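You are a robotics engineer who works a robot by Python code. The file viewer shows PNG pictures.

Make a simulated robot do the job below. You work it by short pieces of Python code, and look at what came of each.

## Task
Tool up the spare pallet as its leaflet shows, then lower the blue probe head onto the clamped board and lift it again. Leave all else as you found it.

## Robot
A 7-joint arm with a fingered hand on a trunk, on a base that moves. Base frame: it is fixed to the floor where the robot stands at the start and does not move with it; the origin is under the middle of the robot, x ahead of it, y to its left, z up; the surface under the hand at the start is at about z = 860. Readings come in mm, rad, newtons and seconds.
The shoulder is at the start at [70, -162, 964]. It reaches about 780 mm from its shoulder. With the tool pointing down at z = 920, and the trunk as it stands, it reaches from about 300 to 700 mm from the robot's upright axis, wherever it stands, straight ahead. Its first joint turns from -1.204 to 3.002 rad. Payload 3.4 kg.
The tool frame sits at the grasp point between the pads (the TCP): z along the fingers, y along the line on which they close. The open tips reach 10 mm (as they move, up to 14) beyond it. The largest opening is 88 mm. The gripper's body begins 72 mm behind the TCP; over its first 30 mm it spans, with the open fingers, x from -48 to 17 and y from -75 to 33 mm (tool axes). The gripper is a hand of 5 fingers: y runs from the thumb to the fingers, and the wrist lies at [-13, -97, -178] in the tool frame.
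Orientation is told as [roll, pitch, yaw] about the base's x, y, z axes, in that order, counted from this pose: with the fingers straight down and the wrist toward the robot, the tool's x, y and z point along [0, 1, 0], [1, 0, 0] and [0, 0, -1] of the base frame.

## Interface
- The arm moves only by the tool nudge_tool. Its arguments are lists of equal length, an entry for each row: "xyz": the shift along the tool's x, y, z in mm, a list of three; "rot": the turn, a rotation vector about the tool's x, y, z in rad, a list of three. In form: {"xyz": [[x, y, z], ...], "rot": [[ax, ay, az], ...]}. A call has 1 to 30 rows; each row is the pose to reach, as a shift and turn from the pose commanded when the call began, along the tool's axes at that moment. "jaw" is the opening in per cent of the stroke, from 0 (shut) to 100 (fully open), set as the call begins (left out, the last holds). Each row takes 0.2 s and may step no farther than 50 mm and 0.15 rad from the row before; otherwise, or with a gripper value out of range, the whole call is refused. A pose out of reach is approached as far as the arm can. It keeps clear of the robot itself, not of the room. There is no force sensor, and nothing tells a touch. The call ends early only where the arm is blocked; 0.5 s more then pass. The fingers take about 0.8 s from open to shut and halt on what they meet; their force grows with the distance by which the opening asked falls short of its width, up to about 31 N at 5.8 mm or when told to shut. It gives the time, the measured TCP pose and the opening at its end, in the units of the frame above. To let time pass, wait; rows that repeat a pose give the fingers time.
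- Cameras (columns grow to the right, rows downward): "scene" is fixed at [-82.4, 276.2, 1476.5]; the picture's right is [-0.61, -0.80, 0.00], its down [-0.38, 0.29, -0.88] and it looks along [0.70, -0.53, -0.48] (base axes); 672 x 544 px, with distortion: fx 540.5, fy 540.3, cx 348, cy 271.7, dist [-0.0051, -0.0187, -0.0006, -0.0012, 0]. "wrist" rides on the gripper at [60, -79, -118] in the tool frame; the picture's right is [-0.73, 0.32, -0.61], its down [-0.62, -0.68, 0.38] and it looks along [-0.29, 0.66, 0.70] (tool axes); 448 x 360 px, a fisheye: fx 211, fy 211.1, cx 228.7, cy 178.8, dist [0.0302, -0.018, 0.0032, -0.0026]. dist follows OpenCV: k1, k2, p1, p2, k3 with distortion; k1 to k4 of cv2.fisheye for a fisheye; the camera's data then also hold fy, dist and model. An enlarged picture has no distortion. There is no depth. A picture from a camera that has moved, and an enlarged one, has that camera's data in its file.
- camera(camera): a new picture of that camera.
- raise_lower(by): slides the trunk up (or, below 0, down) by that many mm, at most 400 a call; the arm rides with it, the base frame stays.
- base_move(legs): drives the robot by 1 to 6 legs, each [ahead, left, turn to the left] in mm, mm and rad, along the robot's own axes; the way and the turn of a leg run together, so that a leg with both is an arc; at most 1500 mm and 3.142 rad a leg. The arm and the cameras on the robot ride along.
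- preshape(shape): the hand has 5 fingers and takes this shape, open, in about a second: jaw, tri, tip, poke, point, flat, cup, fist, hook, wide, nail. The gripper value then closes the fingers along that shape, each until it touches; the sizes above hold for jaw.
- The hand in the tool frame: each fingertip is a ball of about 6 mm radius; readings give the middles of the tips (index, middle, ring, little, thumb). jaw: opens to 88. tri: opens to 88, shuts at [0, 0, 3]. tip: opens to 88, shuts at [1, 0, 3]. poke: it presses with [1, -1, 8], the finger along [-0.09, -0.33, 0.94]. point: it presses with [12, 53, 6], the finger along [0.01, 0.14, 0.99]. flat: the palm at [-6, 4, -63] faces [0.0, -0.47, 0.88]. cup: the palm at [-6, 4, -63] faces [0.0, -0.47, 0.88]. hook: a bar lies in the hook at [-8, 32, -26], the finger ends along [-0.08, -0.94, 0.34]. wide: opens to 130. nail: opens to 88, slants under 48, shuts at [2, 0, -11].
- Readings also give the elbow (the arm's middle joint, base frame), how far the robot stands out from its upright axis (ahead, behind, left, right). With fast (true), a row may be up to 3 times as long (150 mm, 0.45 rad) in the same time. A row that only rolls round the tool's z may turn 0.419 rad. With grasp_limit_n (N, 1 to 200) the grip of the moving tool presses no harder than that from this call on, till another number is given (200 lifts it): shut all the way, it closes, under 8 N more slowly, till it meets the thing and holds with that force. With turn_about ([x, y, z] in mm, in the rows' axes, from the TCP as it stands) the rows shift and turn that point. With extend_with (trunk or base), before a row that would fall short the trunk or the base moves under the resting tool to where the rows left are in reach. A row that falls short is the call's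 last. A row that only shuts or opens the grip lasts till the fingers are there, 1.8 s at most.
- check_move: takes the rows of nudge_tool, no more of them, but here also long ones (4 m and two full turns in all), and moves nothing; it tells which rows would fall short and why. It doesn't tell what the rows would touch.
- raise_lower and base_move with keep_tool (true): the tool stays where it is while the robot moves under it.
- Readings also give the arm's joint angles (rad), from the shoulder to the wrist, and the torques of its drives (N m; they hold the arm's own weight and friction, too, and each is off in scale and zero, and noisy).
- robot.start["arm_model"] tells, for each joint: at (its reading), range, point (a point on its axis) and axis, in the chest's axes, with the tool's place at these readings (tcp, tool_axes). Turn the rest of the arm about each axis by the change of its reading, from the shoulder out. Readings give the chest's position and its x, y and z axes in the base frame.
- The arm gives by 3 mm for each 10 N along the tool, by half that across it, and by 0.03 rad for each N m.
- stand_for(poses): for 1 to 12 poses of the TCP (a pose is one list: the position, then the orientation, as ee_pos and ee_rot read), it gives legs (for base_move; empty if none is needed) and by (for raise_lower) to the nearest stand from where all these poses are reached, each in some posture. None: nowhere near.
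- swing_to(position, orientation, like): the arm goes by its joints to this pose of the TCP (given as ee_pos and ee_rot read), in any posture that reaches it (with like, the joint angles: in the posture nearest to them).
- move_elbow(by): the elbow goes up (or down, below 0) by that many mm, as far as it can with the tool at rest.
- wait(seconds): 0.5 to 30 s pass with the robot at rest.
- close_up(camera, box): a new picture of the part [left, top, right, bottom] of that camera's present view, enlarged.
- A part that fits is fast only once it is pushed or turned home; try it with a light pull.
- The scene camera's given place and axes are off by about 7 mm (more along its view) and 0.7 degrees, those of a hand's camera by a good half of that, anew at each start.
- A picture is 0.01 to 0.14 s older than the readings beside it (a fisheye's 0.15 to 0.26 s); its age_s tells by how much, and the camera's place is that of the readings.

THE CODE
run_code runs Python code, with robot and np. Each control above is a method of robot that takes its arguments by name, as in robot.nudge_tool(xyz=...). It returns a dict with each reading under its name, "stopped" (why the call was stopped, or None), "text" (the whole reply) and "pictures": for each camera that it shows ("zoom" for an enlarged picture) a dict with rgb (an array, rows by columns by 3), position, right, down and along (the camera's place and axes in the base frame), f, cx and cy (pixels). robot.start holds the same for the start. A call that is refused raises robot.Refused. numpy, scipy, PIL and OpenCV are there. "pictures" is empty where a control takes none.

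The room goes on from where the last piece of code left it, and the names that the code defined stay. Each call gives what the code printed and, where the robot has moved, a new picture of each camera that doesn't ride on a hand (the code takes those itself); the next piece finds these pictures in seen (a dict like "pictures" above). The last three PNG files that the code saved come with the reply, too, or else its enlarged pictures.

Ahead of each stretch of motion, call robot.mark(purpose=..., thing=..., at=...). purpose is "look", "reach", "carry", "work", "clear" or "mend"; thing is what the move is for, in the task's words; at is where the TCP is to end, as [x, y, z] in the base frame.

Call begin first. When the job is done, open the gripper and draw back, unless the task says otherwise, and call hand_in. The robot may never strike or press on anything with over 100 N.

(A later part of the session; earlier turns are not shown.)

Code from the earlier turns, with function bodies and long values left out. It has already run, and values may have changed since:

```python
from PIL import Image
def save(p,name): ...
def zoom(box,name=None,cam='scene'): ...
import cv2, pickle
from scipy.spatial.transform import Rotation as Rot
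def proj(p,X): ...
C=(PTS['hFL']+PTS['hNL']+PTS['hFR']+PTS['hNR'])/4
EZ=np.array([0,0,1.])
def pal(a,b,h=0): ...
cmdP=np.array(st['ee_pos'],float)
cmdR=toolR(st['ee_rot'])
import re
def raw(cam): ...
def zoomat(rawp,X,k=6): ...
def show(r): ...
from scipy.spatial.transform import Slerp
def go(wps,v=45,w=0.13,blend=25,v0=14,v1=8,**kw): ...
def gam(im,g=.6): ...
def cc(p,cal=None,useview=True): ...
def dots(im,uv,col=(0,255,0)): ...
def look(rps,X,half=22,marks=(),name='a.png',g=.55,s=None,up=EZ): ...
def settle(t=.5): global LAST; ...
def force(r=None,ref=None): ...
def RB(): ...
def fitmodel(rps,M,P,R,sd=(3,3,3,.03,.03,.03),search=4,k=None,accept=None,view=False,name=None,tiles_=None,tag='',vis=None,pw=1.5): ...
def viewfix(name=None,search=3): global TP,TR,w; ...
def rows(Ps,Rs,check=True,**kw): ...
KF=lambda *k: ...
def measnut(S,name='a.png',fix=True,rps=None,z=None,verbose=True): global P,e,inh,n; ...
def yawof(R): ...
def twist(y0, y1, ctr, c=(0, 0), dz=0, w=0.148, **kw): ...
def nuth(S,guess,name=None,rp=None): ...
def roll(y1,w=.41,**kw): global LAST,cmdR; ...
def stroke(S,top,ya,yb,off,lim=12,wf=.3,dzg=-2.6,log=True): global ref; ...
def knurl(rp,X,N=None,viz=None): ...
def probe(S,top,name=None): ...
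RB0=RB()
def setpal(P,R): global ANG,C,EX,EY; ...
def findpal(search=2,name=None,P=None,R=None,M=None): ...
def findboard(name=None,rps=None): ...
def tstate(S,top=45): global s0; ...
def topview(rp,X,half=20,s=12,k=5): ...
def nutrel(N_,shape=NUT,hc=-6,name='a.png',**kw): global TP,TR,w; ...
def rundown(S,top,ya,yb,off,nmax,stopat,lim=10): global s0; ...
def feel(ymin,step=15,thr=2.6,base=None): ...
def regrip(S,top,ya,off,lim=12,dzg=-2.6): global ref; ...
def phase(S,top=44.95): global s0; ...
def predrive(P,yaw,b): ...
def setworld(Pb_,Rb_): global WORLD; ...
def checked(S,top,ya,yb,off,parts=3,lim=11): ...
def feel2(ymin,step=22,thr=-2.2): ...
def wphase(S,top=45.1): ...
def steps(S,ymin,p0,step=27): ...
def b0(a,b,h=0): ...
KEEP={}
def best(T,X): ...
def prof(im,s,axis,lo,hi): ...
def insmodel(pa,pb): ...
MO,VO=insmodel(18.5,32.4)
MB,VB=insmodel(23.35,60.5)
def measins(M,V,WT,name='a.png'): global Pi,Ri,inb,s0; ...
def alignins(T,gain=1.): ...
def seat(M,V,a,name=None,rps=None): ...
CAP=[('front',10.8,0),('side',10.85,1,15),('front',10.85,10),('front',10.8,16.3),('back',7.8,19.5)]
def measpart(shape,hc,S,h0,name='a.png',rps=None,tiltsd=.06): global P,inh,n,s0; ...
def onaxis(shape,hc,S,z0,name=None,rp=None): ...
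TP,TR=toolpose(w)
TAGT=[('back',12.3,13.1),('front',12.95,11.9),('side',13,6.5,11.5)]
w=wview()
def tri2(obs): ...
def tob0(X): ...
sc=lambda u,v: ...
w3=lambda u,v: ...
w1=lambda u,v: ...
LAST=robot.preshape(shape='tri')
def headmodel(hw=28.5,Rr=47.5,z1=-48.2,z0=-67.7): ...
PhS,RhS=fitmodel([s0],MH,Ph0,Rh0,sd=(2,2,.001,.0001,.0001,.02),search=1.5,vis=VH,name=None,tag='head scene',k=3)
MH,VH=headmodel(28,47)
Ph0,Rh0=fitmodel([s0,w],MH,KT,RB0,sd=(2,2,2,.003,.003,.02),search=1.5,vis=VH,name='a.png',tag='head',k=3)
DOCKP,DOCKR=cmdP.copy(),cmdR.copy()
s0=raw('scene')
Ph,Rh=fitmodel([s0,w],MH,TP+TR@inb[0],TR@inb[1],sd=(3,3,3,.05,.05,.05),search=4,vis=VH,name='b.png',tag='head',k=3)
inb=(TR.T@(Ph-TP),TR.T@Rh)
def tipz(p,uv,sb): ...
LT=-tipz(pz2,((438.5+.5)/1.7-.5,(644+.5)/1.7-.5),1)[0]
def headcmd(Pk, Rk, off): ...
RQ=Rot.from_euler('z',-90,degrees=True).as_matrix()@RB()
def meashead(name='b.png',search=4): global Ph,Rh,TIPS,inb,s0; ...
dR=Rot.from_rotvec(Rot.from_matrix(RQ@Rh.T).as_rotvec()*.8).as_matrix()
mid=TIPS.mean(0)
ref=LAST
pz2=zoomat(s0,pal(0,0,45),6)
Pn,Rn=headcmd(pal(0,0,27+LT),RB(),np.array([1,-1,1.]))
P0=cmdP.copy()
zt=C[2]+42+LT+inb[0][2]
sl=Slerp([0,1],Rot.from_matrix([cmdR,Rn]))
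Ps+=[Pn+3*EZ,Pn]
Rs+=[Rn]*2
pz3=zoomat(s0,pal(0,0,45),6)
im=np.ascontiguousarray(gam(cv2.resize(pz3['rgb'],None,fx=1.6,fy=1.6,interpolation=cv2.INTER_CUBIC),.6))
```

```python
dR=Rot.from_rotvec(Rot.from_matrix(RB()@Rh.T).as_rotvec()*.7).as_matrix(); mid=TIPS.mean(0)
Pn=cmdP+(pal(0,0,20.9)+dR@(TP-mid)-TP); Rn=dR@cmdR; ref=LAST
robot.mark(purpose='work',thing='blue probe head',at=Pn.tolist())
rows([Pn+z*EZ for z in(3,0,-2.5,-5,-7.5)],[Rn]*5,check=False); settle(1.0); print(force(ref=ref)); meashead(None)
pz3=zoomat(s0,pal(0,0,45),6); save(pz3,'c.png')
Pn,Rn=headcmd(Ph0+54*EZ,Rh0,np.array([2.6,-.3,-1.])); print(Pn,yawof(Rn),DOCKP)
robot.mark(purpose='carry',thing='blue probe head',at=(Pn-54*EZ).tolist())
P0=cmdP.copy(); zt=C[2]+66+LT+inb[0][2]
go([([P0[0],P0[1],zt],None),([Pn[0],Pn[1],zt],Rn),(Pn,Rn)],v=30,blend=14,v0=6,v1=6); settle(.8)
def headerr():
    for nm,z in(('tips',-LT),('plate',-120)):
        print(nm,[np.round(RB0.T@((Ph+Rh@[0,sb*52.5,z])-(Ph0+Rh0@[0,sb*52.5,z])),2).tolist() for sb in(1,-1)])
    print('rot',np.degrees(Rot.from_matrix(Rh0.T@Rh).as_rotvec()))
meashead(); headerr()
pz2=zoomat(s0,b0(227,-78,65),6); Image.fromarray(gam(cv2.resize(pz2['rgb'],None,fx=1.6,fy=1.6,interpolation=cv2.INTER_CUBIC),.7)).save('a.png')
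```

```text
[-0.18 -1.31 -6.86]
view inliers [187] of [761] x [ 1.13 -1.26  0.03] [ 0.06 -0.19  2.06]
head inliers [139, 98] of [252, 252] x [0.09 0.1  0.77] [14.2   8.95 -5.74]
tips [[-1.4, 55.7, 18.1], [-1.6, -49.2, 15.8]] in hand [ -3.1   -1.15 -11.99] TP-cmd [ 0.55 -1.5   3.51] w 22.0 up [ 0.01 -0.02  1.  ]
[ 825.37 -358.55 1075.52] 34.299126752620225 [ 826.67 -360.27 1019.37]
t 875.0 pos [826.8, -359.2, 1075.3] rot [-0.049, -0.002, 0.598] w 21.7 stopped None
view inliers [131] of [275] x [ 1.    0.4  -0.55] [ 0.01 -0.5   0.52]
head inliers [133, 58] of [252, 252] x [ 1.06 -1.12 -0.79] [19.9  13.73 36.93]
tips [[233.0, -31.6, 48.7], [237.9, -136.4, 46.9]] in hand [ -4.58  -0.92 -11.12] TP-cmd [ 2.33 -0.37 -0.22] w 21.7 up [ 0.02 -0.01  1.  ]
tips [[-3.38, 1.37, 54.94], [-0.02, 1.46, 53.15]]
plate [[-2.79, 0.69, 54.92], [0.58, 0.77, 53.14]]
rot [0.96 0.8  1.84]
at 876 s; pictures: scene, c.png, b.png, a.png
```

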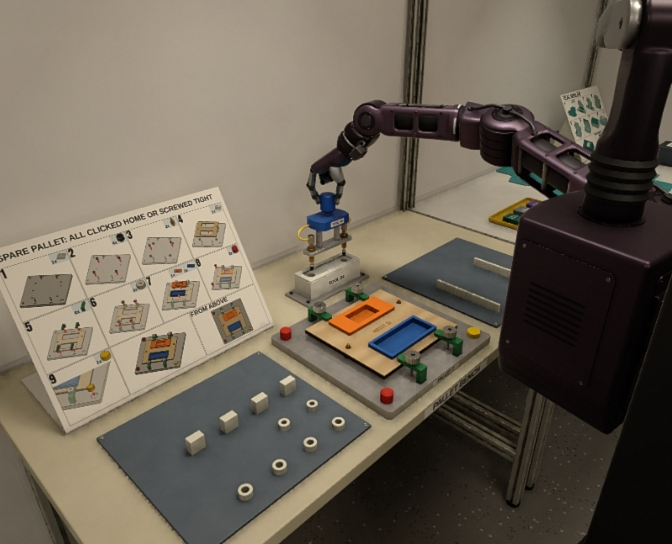

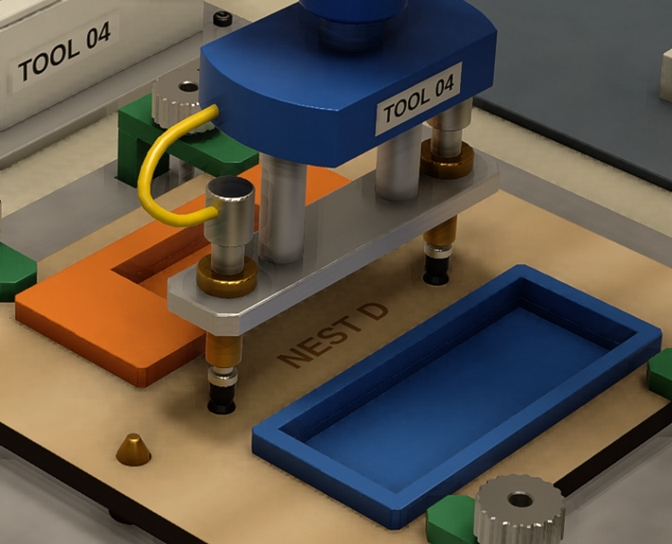

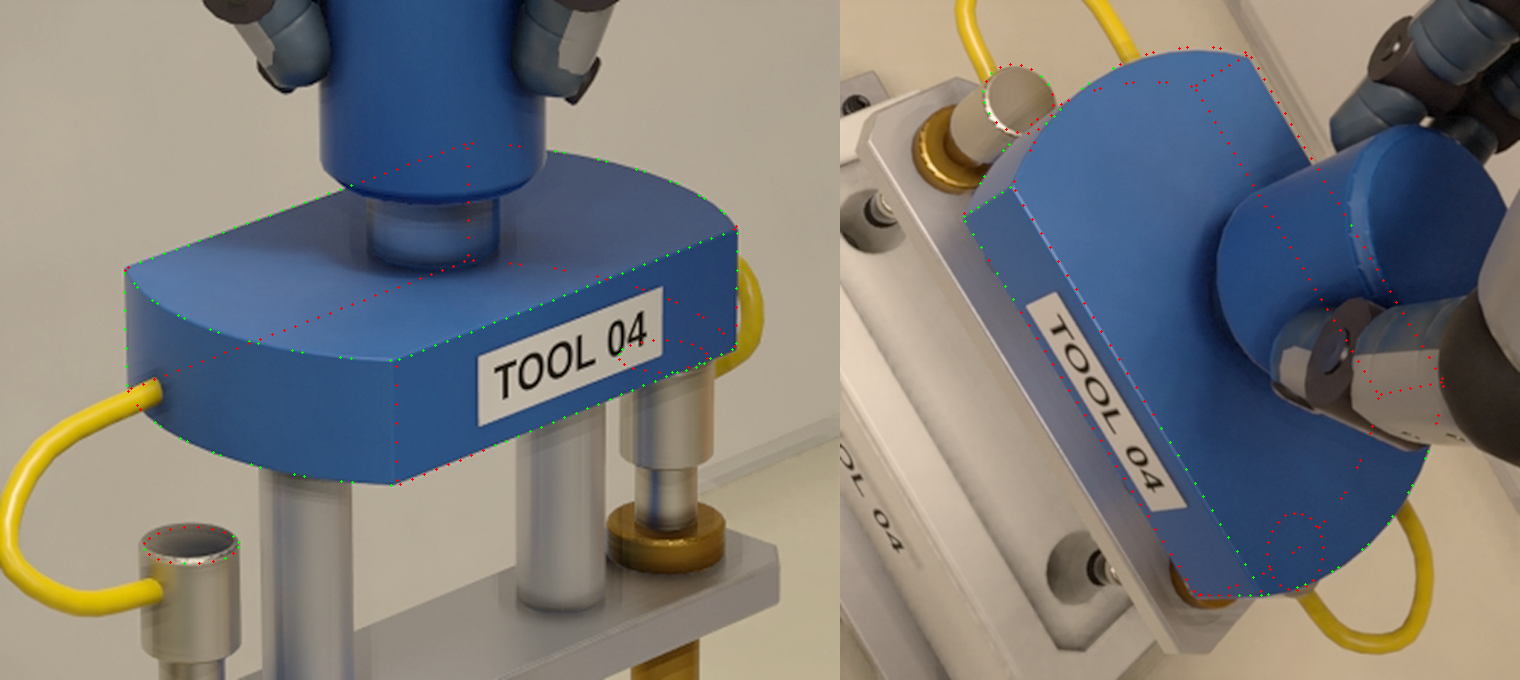

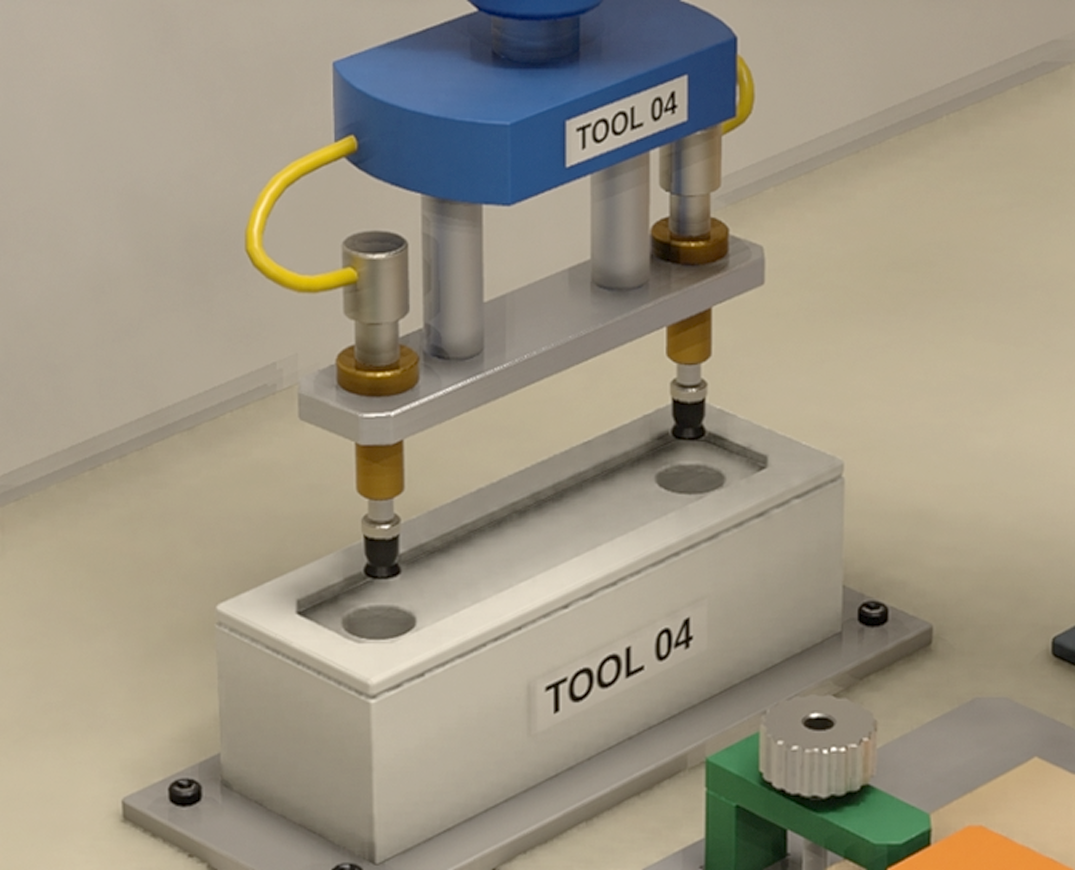

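```python
def headgoal(h):
    dyaw=Rot.from_matrix(Rh0@Rh.T).as_rotvec()[2]; dR=Rot.from_euler('z',dyaw).as_matrix(); m=Ph+Rh@[0,0,-120]; m0=Ph0+Rh0@[0,0,-120]
    return cmdP+(m0+h*EZ+dR@(TP-m)-TP), dR@cmdR
Pn,Rn=headgoal(9); print(Pn-cmdP)
rows([Pn+z*EZ for z in(42,37,30,21,12,5,0)],[Rn]*7); settle(.6); meashead(); headerr()
pz2=zoomat(s0,b0(227,-78,65),6); Image.fromarray(gam(cv2.resize(pz2['rgb'],None,fx=1.6,fy=1.6,interpolation=cv2.INTER_CUBIC),.7)).save('a.png')
```

```text
[  1.28  -0.55 -45.03]
view inliers [110] of [242] x [ 1.08  0.27 -0.5 ] [-0.   -0.17  0.92]
head inliers [127, 51] of [252, 252] x [-0.7   0.8   1.09] [-7.78 -4.11 -1.07]
tips [[234.0, -32.0, 4.4], [236.0, -137.0, 3.2]] in hand [ -3.58  -1.07 -12.26] TP-cmd [ 1.03 -0.32 -0.25] w 21.7 up [ 0.01 -0.01  1.  ]
tips [[-2.35, 0.93, 10.64], [-1.91, 0.94, 9.45]]
plate [[-1.84, 0.46, 10.63], [-1.4, 0.47, 9.44]]
rot [0.65 0.7  0.24]
at 878 s; pictures: scene, b.png, a.png
```

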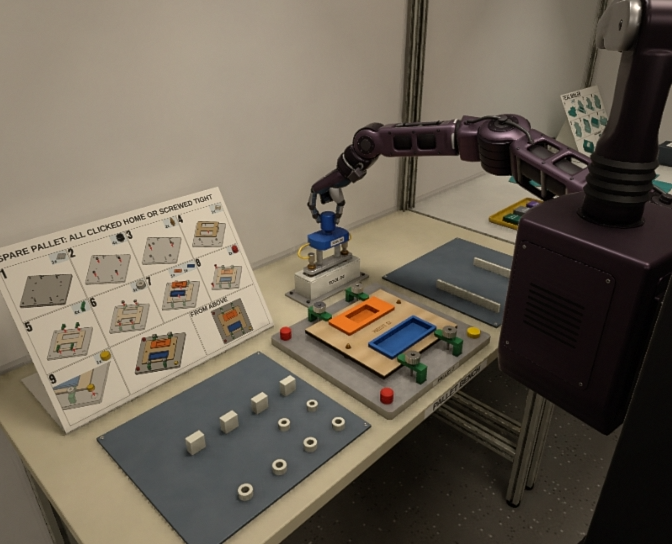

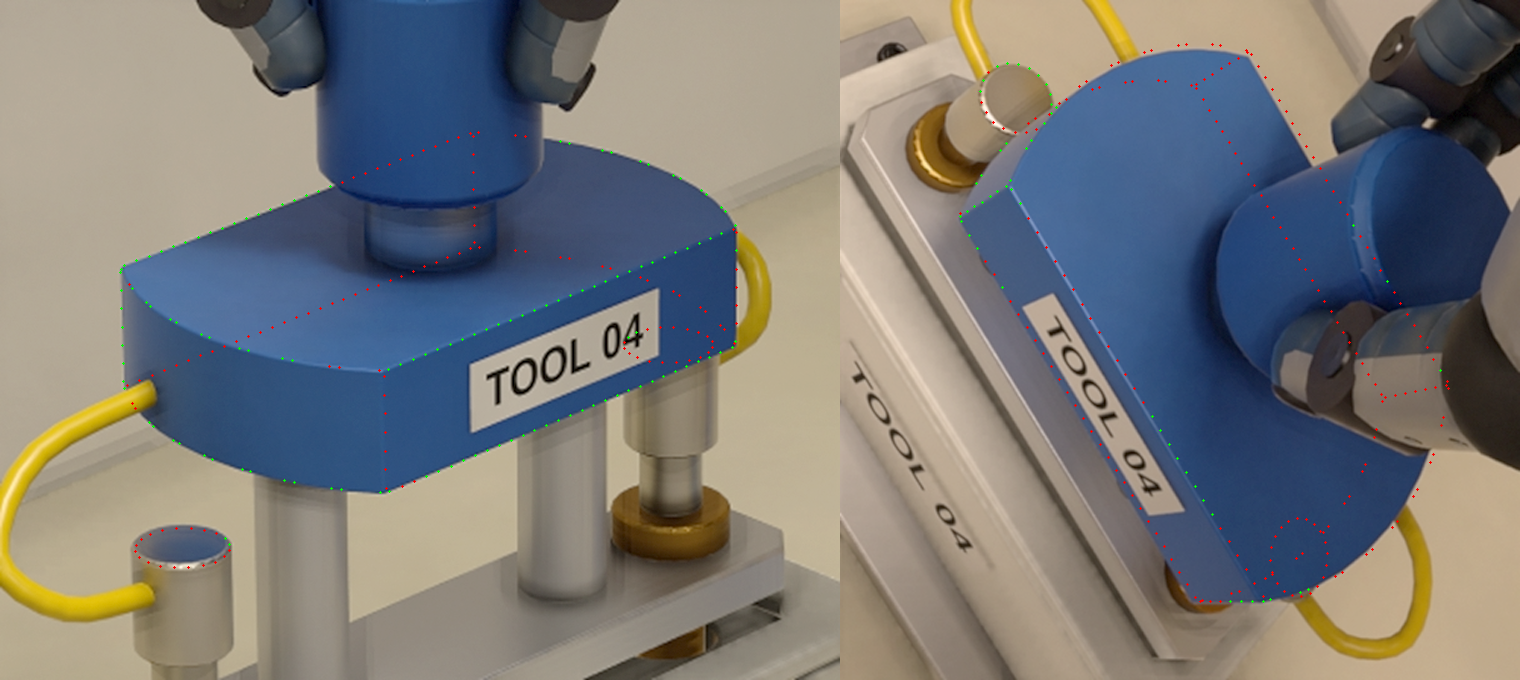

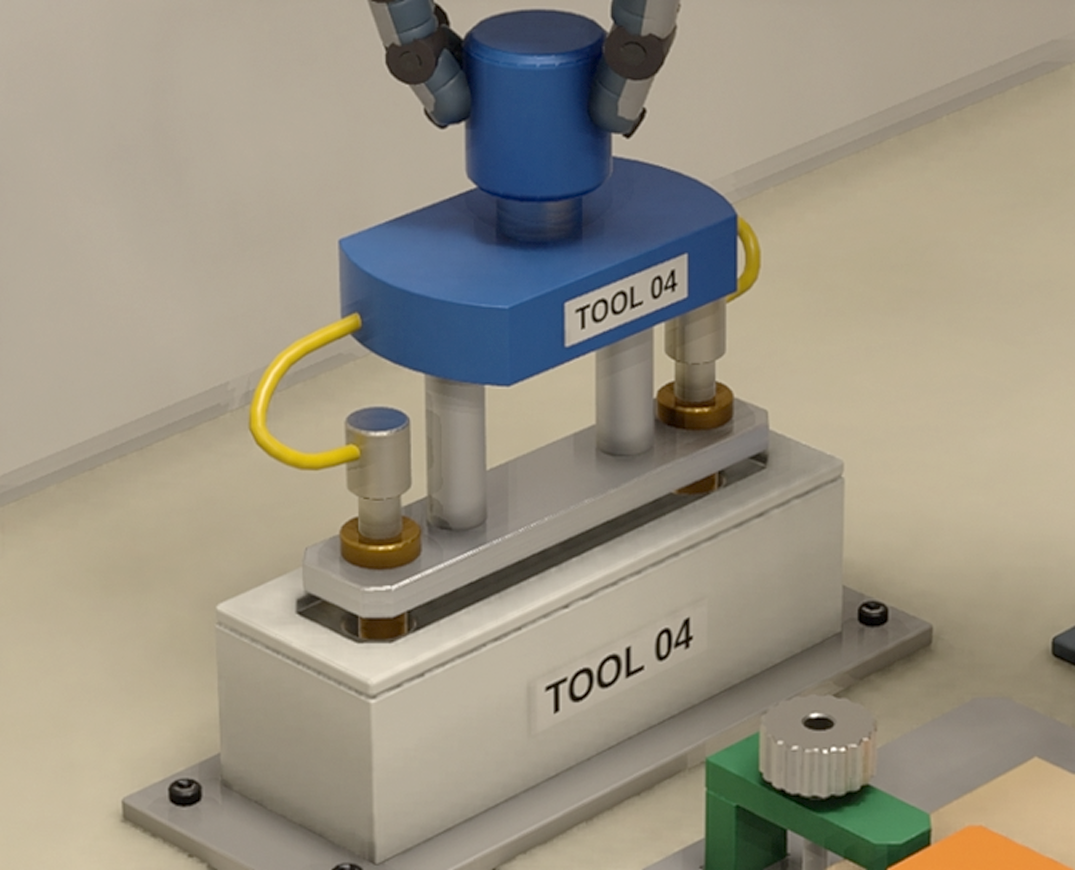

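```python
Pn,Rn=headgoal(0); print(Pn-cmdP); ref=LAST
rows([Pn+z*EZ for z in(9,7.5,5.5,3.5,1.5,-.5,-1.8)],[Rn]*7,check=False); settle(.6); print(force(ref=ref)); meashead(); headerr()
pz2=zoomat(s0,b0(227,-78,75),5)
Image.fromarray(np.hstack([gam(q['rgb'],.7) for q in(KEEP['dock1'],pz2)])).save('a.png')
```

```text
[  1.68  -0.2  -10.04]
[ 0.91 -1.37 -6.8 ]
view inliers [138] of [230] x [ 1.42 -0.02  1.31] [ 0.09 -0.61  0.58]
head inliers [102, 71] of [252, 252] x [-0.29 -0.48 -2.76] [-12.42 -18.72  -8.29]
tips [[239.5, -33.5, -6.0], [239.8, -138.5, -5.9]] in hand [-3.71 -1.58 -9.49] TP-cmd [1.58 1.23 4.57] w 21.6 up [-0.  0.  1.]
tips [[3.08, -0.63, 0.15], [1.9, -0.63, 0.3]]
plate [[2.93, -0.57, 0.14], [1.75, -0.56, 0.3]]
rot [-0.09 -0.21 -0.64]
at 881 s; pictures: scene, b.png, a.png
```

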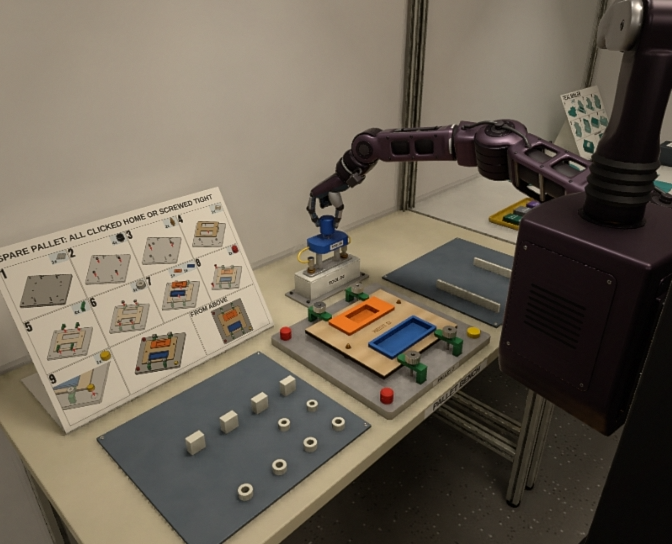

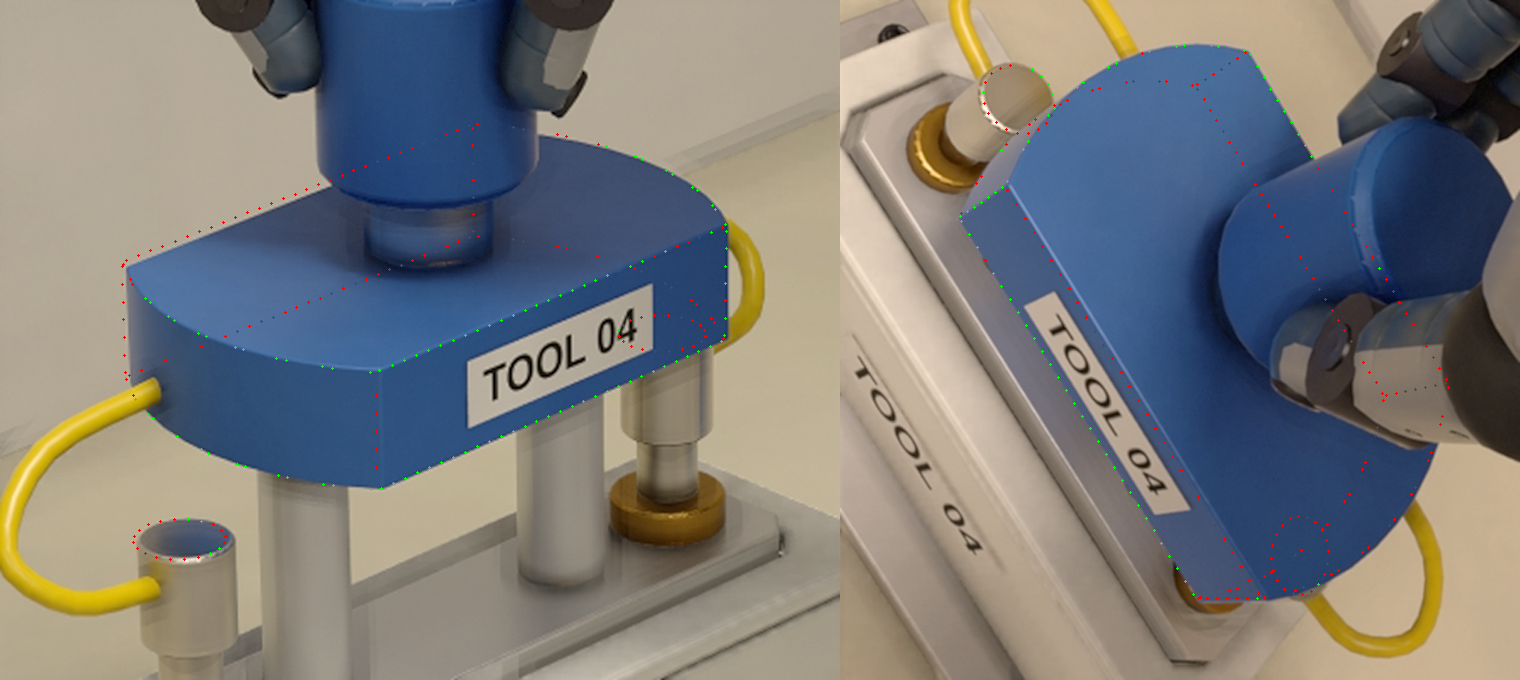

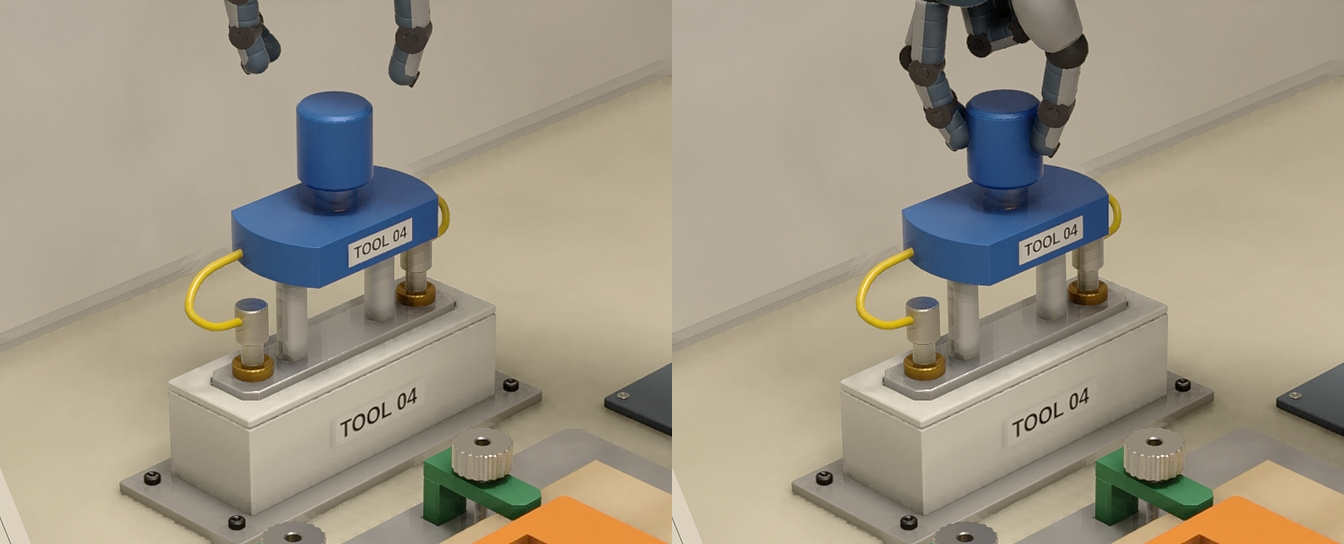

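```python
End=np.array([560,-500,1085.])
robot.mark(purpose='clear',thing='blue probe head',at=End.tolist())
rows([cmdP+2*EZ],[cmdR],jaw=72)
P0=cmdP.copy(); go([(P0+52*EZ,None),(End,20)],blend=18,jaw=100); settle(1.0)
s0=raw('scene'); findpal(2); viewfix(search=4); findboard()
for nm,a,b in(('NL',-117,55.05),('NR',-117,-55.05),('FL',117,55.05),('FR',117,-55.05)): print('nut',nm,nuth(pal(a,b),44.9),knurl(s0,pal(a,b,44.9),20))
for a in(128,-128): print('cap',onaxis(CAP,9,pal(a,135.2),.6))
print('tag',onaxis(TAGT,9,pal(-126.2,-130.15),-3.2))
seat(MB,VB,-52.4,None,[s0]); seat(MO,VO,52.4,None,[s0])
Pq,Rq=fitmodel([s0],MH,PhS,RhS,sd=(2,2,.3,.003,.003,.02),search=1.5,vis=VH,name=None,tag='head',k=3); print('head',RB0.T@(Pq-PhS),np.degrees(Rot.from_matrix(RhS.T@Rq).as_rotvec()))
p=zoomat(s0,C+20*EZ,2.8); Image.fromarray(gam(cv2.resize(p['rgb'],None,fx=1.9,fy=1.9,interpolation=cv2.INTER_CUBIC),.75)).save('a.png')
zf=zoom([130,326,192,380]); save(zf,'b.png')
Image.fromarray(cv2.resize(w['rgb'],None,fx=2.5,fy=2.5,interpolation=cv2.INTER_CUBIC)).save('c.png')
```

```text
t 884.6 pos [560.7, -500.3, 1086.0] rot [-0.001, -0.003, 0.356] w 85.8 stopped None
pallet inliers [321] of [434] x [ 0.01 -0.01  0.  ] [-0.    0.    0.03]
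pallet moved 0.01 mm 0.00 deg; from start a -6.2 b 8.0 turn -0.64
view inliers [385] of [803] x [ 2.16 -0.53 -0.1 ] [ 0.74 -1.14  0.49]
board inliers [185] of [442] x [ 0.    0.03 -0.23] [-1.55  0.74  0.26]
board [ 0.01  0.03 20.77] [-0.08  0.06  0.01] over buttons FL FR NL NR [20.57, 20.82, 20.71, 20.96]
nut NL (44.87, array([0., 0.]), [0.58]) (4.2, 0.143)
nut NR (44.91, array([-0.11, -0.09]), [0.45]) (-4.3, 0.145)
nut FL (45.0, array([-0.05, -0.07]), [0.51]) (-0.5, 0.097)
nut FR (44.92, array([0.24, 0.3 ]), [0.45]) (4.5, 0.048)
cap (0.83, array([0.03, 0.06]), [0.72])
cap (0.63, array([0.07, 0.08]), [0.72])
tag (-3.11, array([0.2 , 0.15]), [0.59])
insert inliers [280] of [388] x [ 0.27  0.12 -0.74] [1.07 0.77 3.66]
  -> [-52.11   0.08  28.56] [0.07 0.03 0.21]
insert inliers [265] of [334] x [-0.15 -0.32 -0.68] [2.16 0.12 4.54]
  -> [52.21 -0.29 28.62] [ 0.12 -0.01  0.26]
head inliers [135] of [252] x [ 0.1  -0.16 -0.08] [ 0.19 -0.03  3.07]
head [ 0.07 -0.17 -0.08] [ 0.01 -0.    0.18]
at 886 s; pictures: scene, a.png, b.png, c.png
```

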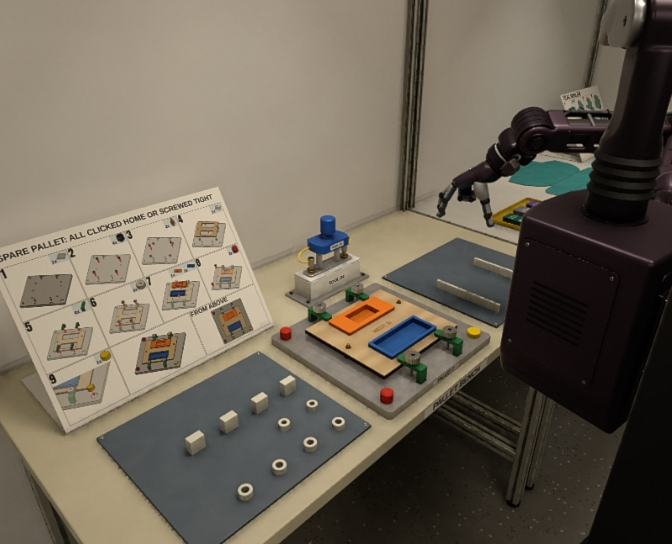

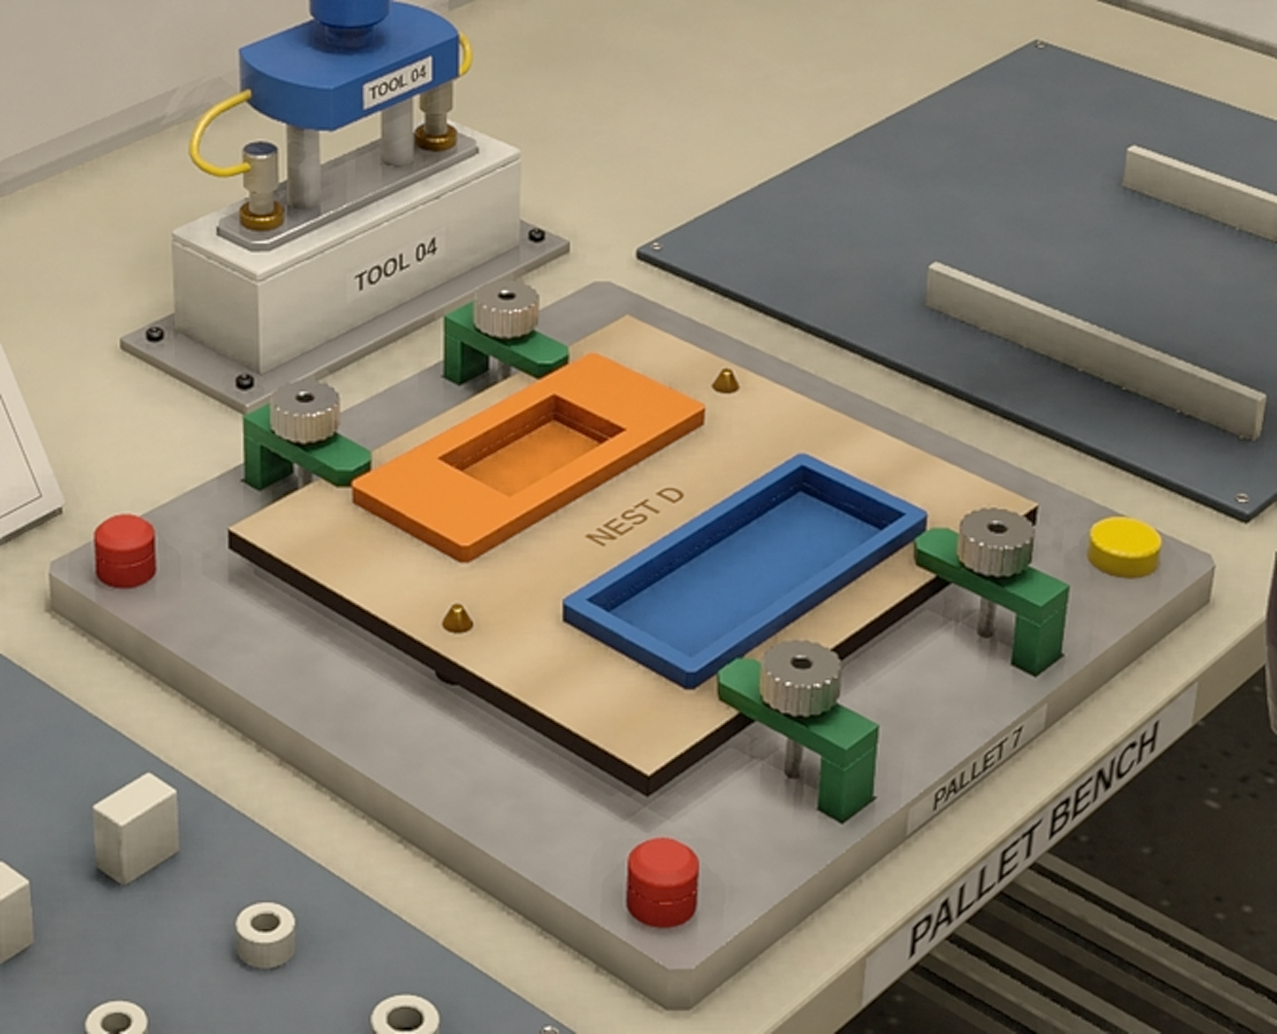

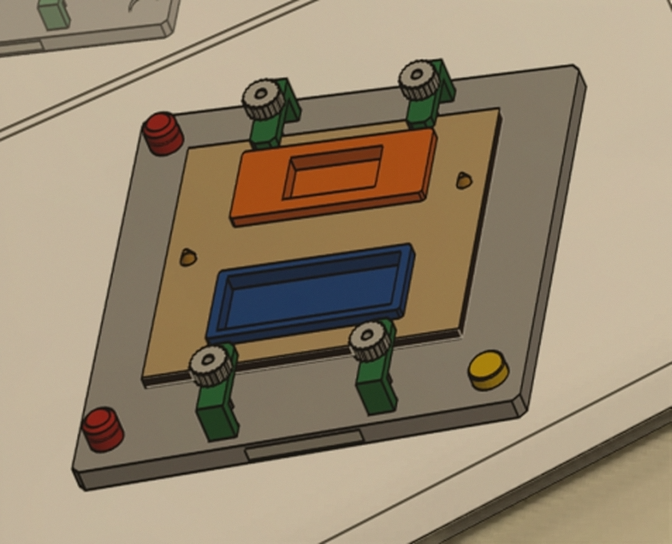

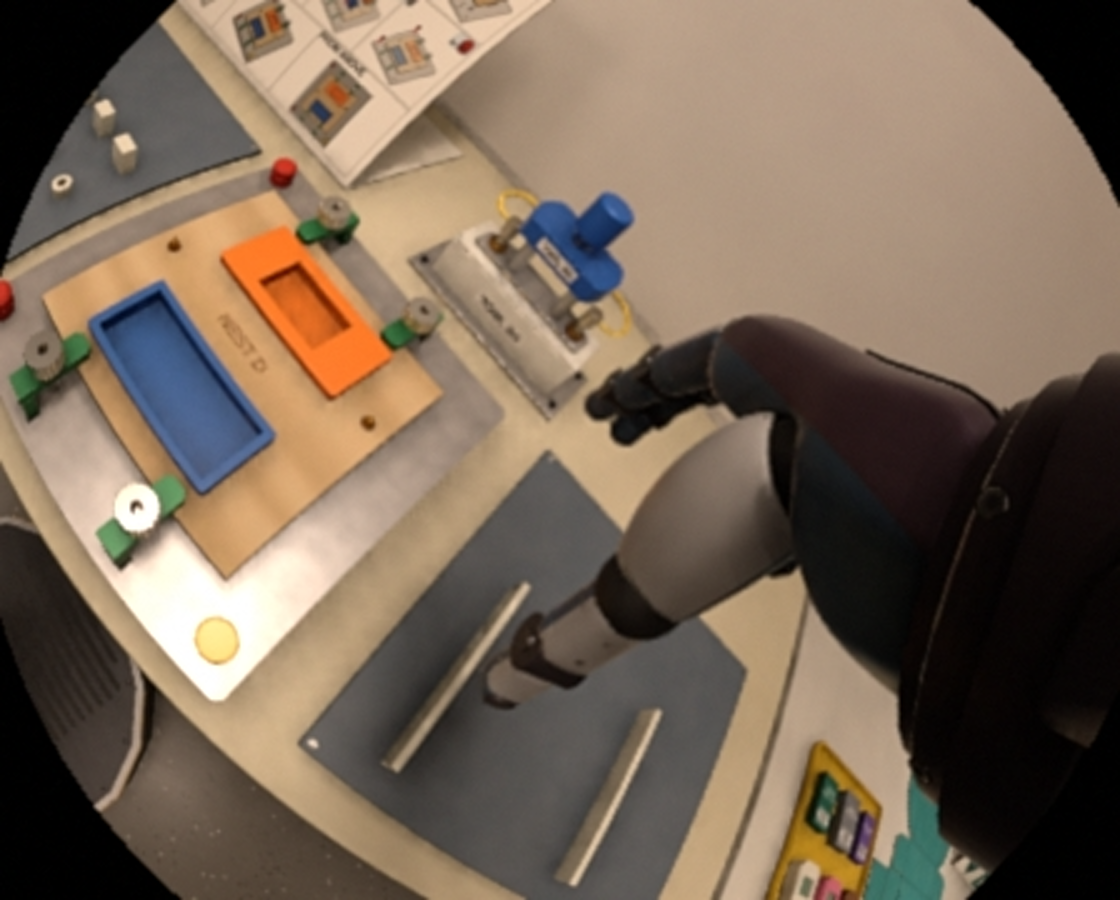

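```python
NUTS=(('NL',-117,55.05),('NR',-117,-55.05),('FL',117,55.05),('FR',117,-55.05))
def allphase():
    global s0
    s0=raw('scene'); o=[knurl(s0,pal(a,b,44.9),20)[0] for nm,a,b in NUTS]; print('t',LAST['t'],o)
    return np.hstack([look([s0],pal(a,b,39),17,[],None,s=10) for nm,a,b in NUTS])
ims=[allphase()]
for i in range(2):
    settle(20); ims.append(allphase())
Image.fromarray(np.vstack(ims)).save('a.png')
```

```text
t 885.6 [4.2, -4.3, -0.5, 4.4]
t 905.6 [4.2, -4.3, -0.4, 3.8]
t 925.6 [4.3, -4.3, -0.5, 4.1]
at 926 s; pictures: scene, a.png
```

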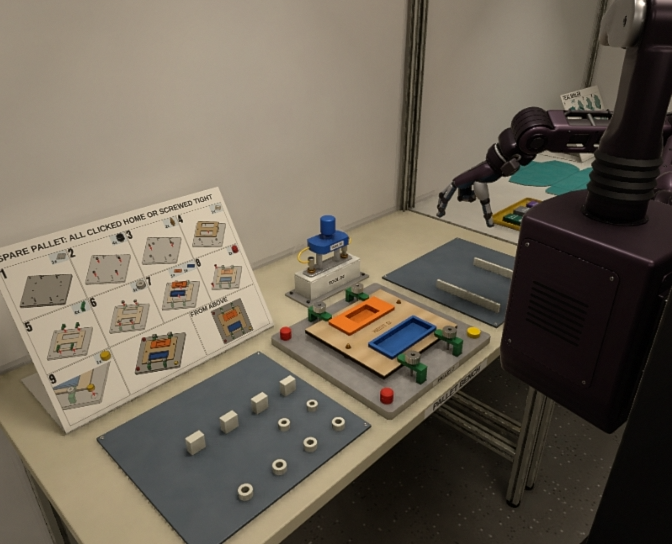

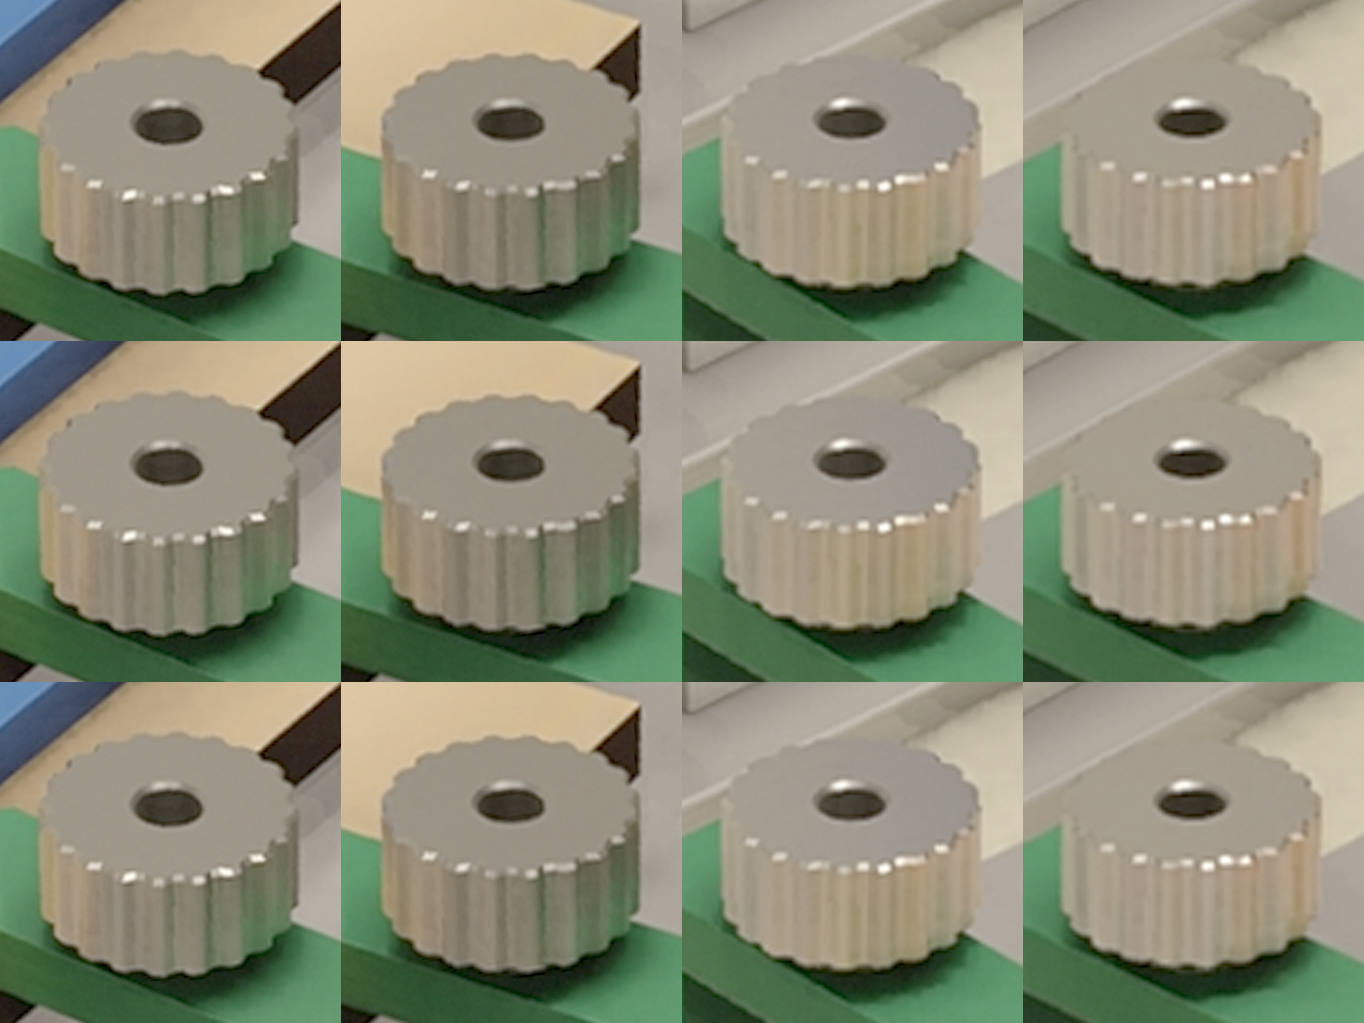

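```python
import os,glob
fs=sorted(glob.glob('*.png'),key=os.path.getmtime); print(os.getcwd(),len(fs),fs[-12:])
z=[f for f in fs if f[0].isdigit()]; print(z[:3],z[-3:])
if z:
    im=Image.open(z[-1]); print(im.info)
print(os.listdir('.')[:20])
```

```text
/workdir/runs/start0 8 ['d.png', 'e.png', 'f.png', 'blue.png', 'orange.png', 'b.png', 'c.png', 'a.png']
[] []
['now.json', '.link', '.new', 'a.png', '.mark', 'orange.png', 'c.png', 'blue.png', '.shown', 'd.png', 'e.png', 'printed.txt', 'pics', 'f.png', 'b.png']
at 926 s; pictures: none, as the robot has not moved
```

```python
fs=sorted(glob.glob('pics/*.png'),key=lambda f:int(re.match(r'\d+',os.path.basename(f)).group()) if re.match(r'\d+',os.path.basename(f)) else -1); print(len(fs),fs[:3],fs[-3:])
print(Image.open(fs[-1]).info)
```

```text
2549 ['pics/000_scene.png', 'pics/000_wrist.png', 'pics/001_scene.png'] ['pics/3704_zoom.png', 'pics/3705_zoom.png', 'pics/3706_scene.png']
{}
at 926 s; pictures: none, as the robot has not moved
```

```python
num=lambda f:int(re.match(r'\d+',os.path.basename(f)).group())
sel=[f for f in fs if num(f)>=2800 and f.endswith('_zoom.png')]
sel=[f for f in sel if Image.open(f).size[0]>600]; print(len(sel))
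out={}
for nm,a,b in NUTS[:3]:
    X=pal(a,b,39); p=zoomat(s0,X,6); u,v=proj(cc(p),X)[0].astype(int); T_=cv2.cvtColor(p['rgb'][v-75:v+95,u-85:u+85],cv2.COLOR_RGB2GRAY)
    L=[]
    for f in sel:
        im=np.array(Image.open(f).convert('RGB')); g=cv2.cvtColor(im,cv2.COLOR_RGB2GRAY)
        m=cv2.matchTemplate(g,T_,cv2.TM_CCOEFF_NORMED); _,mx,_,loc=cv2.minMaxLoc(m)
        if mx>.6: L.append((num(f),round(mx,2),im[loc[1]:loc[1]+170,loc[0]:loc[0]+170]))
    out[nm]=L; print(nm,[(n_,s_) for n_,s_,_ in L])
```

```text
199
NL [(2805, 0.69), (2815, 0.69), (2816, 0.7), (2817, 0.69), (2818, 0.69), (2823, 0.69), (2998, 0.61), (3015, 0.66), (3035, 0.75), (3056, 0.9), (3066, 0.91), (3070, 0.92), (3072, 0.7), (3275, 0.61), (3317, 0.91), (3394, 0.98), (3455, 0.99), (3459, 0.99), (3479, 0.99), (3648, 0.99), (3658, 0.99), (3660, 1.0), (3661, 1.0), (3662, 0.99), (3663, 0.99), (3671, 0.99), (3678, 1.0), (3679, 0.99), (3682, 1.0), (3683, 0.99), (3688, 1.0), (3689, 0.99), (3692, 1.0), (3693, 0.99), (3698, 1.0), (3699, 0.99), (3702, 1.0), (3703, 0.99)]
NR [(2805, 0.72), (2806, 0.62), (2808, 0.62), (2815, 0.74), (2816, 0.74), (2817, 0.72), (2818, 0.72), (2819, 0.62), (2820, 0.62), (2823, 0.73), (2824, 0.62), (2825, 0.65), (2832, 0.75), (2833, 0.75), (2876, 0.65), (2886, 0.65), (2906, 0.61), (2962, 0.73), (2981, 0.69), (2984, 0.7), (2998, 0.71), (3001, 0.71), (3015, 0.7), (3018, 0.71), (3035, 0.66), (3038, 0.68), (3056, 0.95), (3057, 0.61), (3059, 0.7), (3066, 0.7), (3067, 0.73), (3068, 0.62), (3069, 0.6), (3070, 0.7), (3071, 0.61), (3072, 0.95), (3074, 0.69), (3076, 0.69), (3078, 0.69), (3082, 0.66), (3083, 0.69), (3085, 0.69), (3086, 0.69), (3088, 0.69), (3089, 0.69), (3091, 0.69), (3177, 0.69), (3178, 0.69), (3179, 0.69), (3195, 0.67), (3207, 0.63), (3218, 0.65), (3229, 0.65), (3241, 0.68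), (3287, 0.61), (3301, 0.61), (3313, 0.66), (3315, 0.66), (3317, 0.71), (3318, 0.64), (3320, 0.71), (3331, 0.67), (3332, 0.7), (3340, 0.64), (3394, 0.97), (3395, 0.63), (3397, 0.67), (3412, 0.83), (3423, 0.8), (3425, 0.79), (3436, 0.79), (3438, 0.79), (3451, 0.95), (3453, 0.95), (3455, 0.95), (3456, 0.64), (3458, 0.67), (3459, 0.95), (3460, 0.64), (3462, 0.67), (3468, 0.96), (3470, 0.96), (3476, 0.8), (3477, 0.8), (3479, 0.8), (3480, 0.64), (3482, 0.67), (3484, 0.63), (3493, 0.99), (3500, 0.62), (3502, 0.68), (3504, 0.62), (3506, 0.62), (3508, 0.68), (3517, 0.63), (3531, 0.61), (3548, 0.64), (3550, 0.72), (3561, 0.6), (3563, 0.64), (3565, 0.62), (3576, 0.62), (3580, 0.61), (3589, 0.61), (3591, 0.67), (3593, 0.7), (3602, 0.65), (3604, 0.68), (3614, 0.63), (3616, 0.63), (3625, 0.62), (3629, 0.61), (3637, 0.61), (3648, 0.99), (3649, 0.64), (3651, 0.66), (3658, 1.0), (3659, 0.64), (3660, 1.0), (3661, 1.0), (3662, 1.0), (3663, 1.0), (3664, 0.64), (3665, 0.64), (3668, 0.67), (3670, 1.0), (3671, 0.66), (3675, 0.61), (3678, 1.0), (3679, 1.0), (3680, 0.64), (3682, 1.0), (3683, 1.0), (3684, 0.64), (3688, 1.0), (3689, 1.0), (3690, 0.64), (3692, 1.0), (3693, 1.0), (3694, 0.64), (3698, 1.0), (3699, 1.0), (3700, 0.64), (3702, 1.0), (3703, 1.0), (3704, 0.64)]
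FL [(2806, 0.93), (2808, 0.62), (2819, 0.93), (2820, 0.93), (2821, 0.93), (2822, 0.93), (2824, 0.93), (2903, 0.88), (2921, 0.91), (2938, 0.92), (2950, 0.96), (2964, 0.94), (2966, 0.96), (3040, 0.96), (3057, 0.95), (3068, 0.96), (3071, 0.96), (3207, 0.89), (3218, 0.89), (3229, 0.83), (3241, 0.97), (3313, 0.85), (3315, 0.85), (3318, 0.85), (3320, 0.64), (3331, 0.97), (3395, 0.97), (3397, 0.63), (3456, 1.0), (3458, 0.61), (3460, 0.99), (3462, 0.62), (3480, 0.99), (3482, 0.73), (3517, 0.61), (3625, 0.61), (3629, 0.61), (3637, 0.61), (3649, 0.99), (3651, 0.73), (3659, 0.99), (3664, 1.0), (3665, 1.0), (3666, 0.99), (3667, 1.0), (3668, 0.99), (3672, 0.99), (3680, 1.0), (3681, 1.0), (3684, 1.0), (3685, 0.99), (3690, 1.0), (3691, 1.0), (3694, 1.0), (3695, 0.99), (3700, 1.0), (3701, 1.0), (3704, 1.0), (3705, 0.99)]
at 926 s; pictures: 3707_zoom.png, 3708_zoom.png, 3709_zoom.png
```

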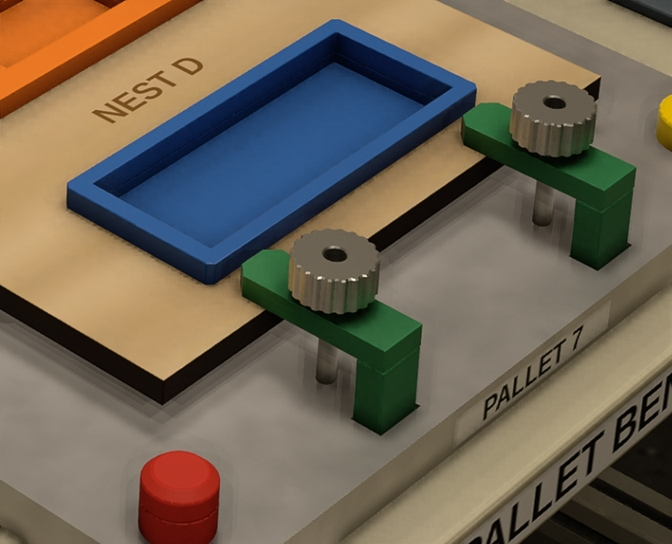

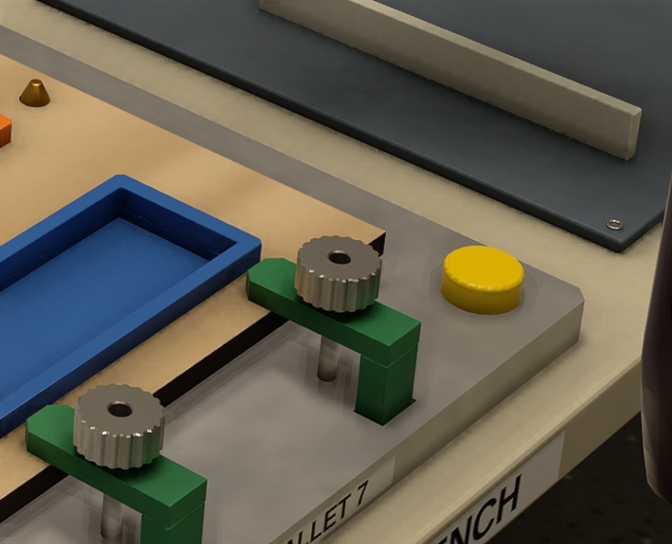

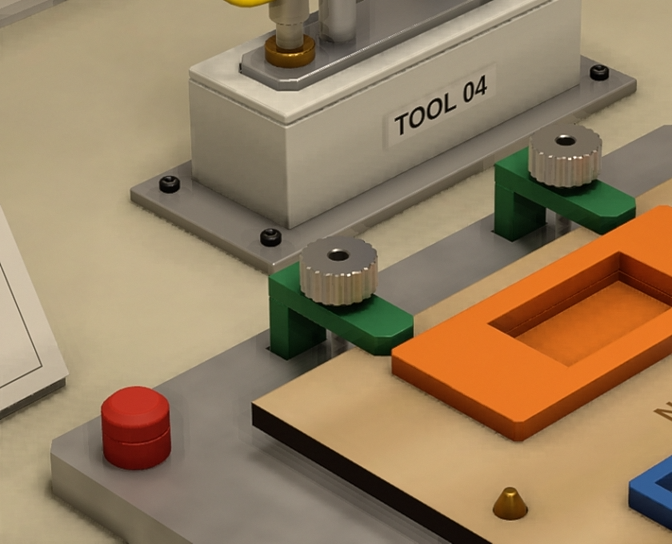

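```python
def strip(nm,ids):
    D={n_:c for n_,s_,c in out[nm]}; o=[]
    for i in ids:
        c=np.ascontiguousarray(gam(cv2.resize(D[i][15:135,35:135],None,fx=2.6,fy=2.6,interpolation=cv2.INTER_CUBIC),.6)); cv2.putText(c,str(i),(4,18),0,.6,(255,0,0),2); o.append(c)
    return np.hstack(o)
Image.fromarray(np.vstack([strip('NL',[2815,3056,3317,3394,3455,3698]),strip('NR',[2817,3056,3072,3394,3455,3698]),strip('FL',[2820,2950,3057,3241,3395,3700])])).save('a.png')
```

```text
at 926 s; pictures: a.png
```

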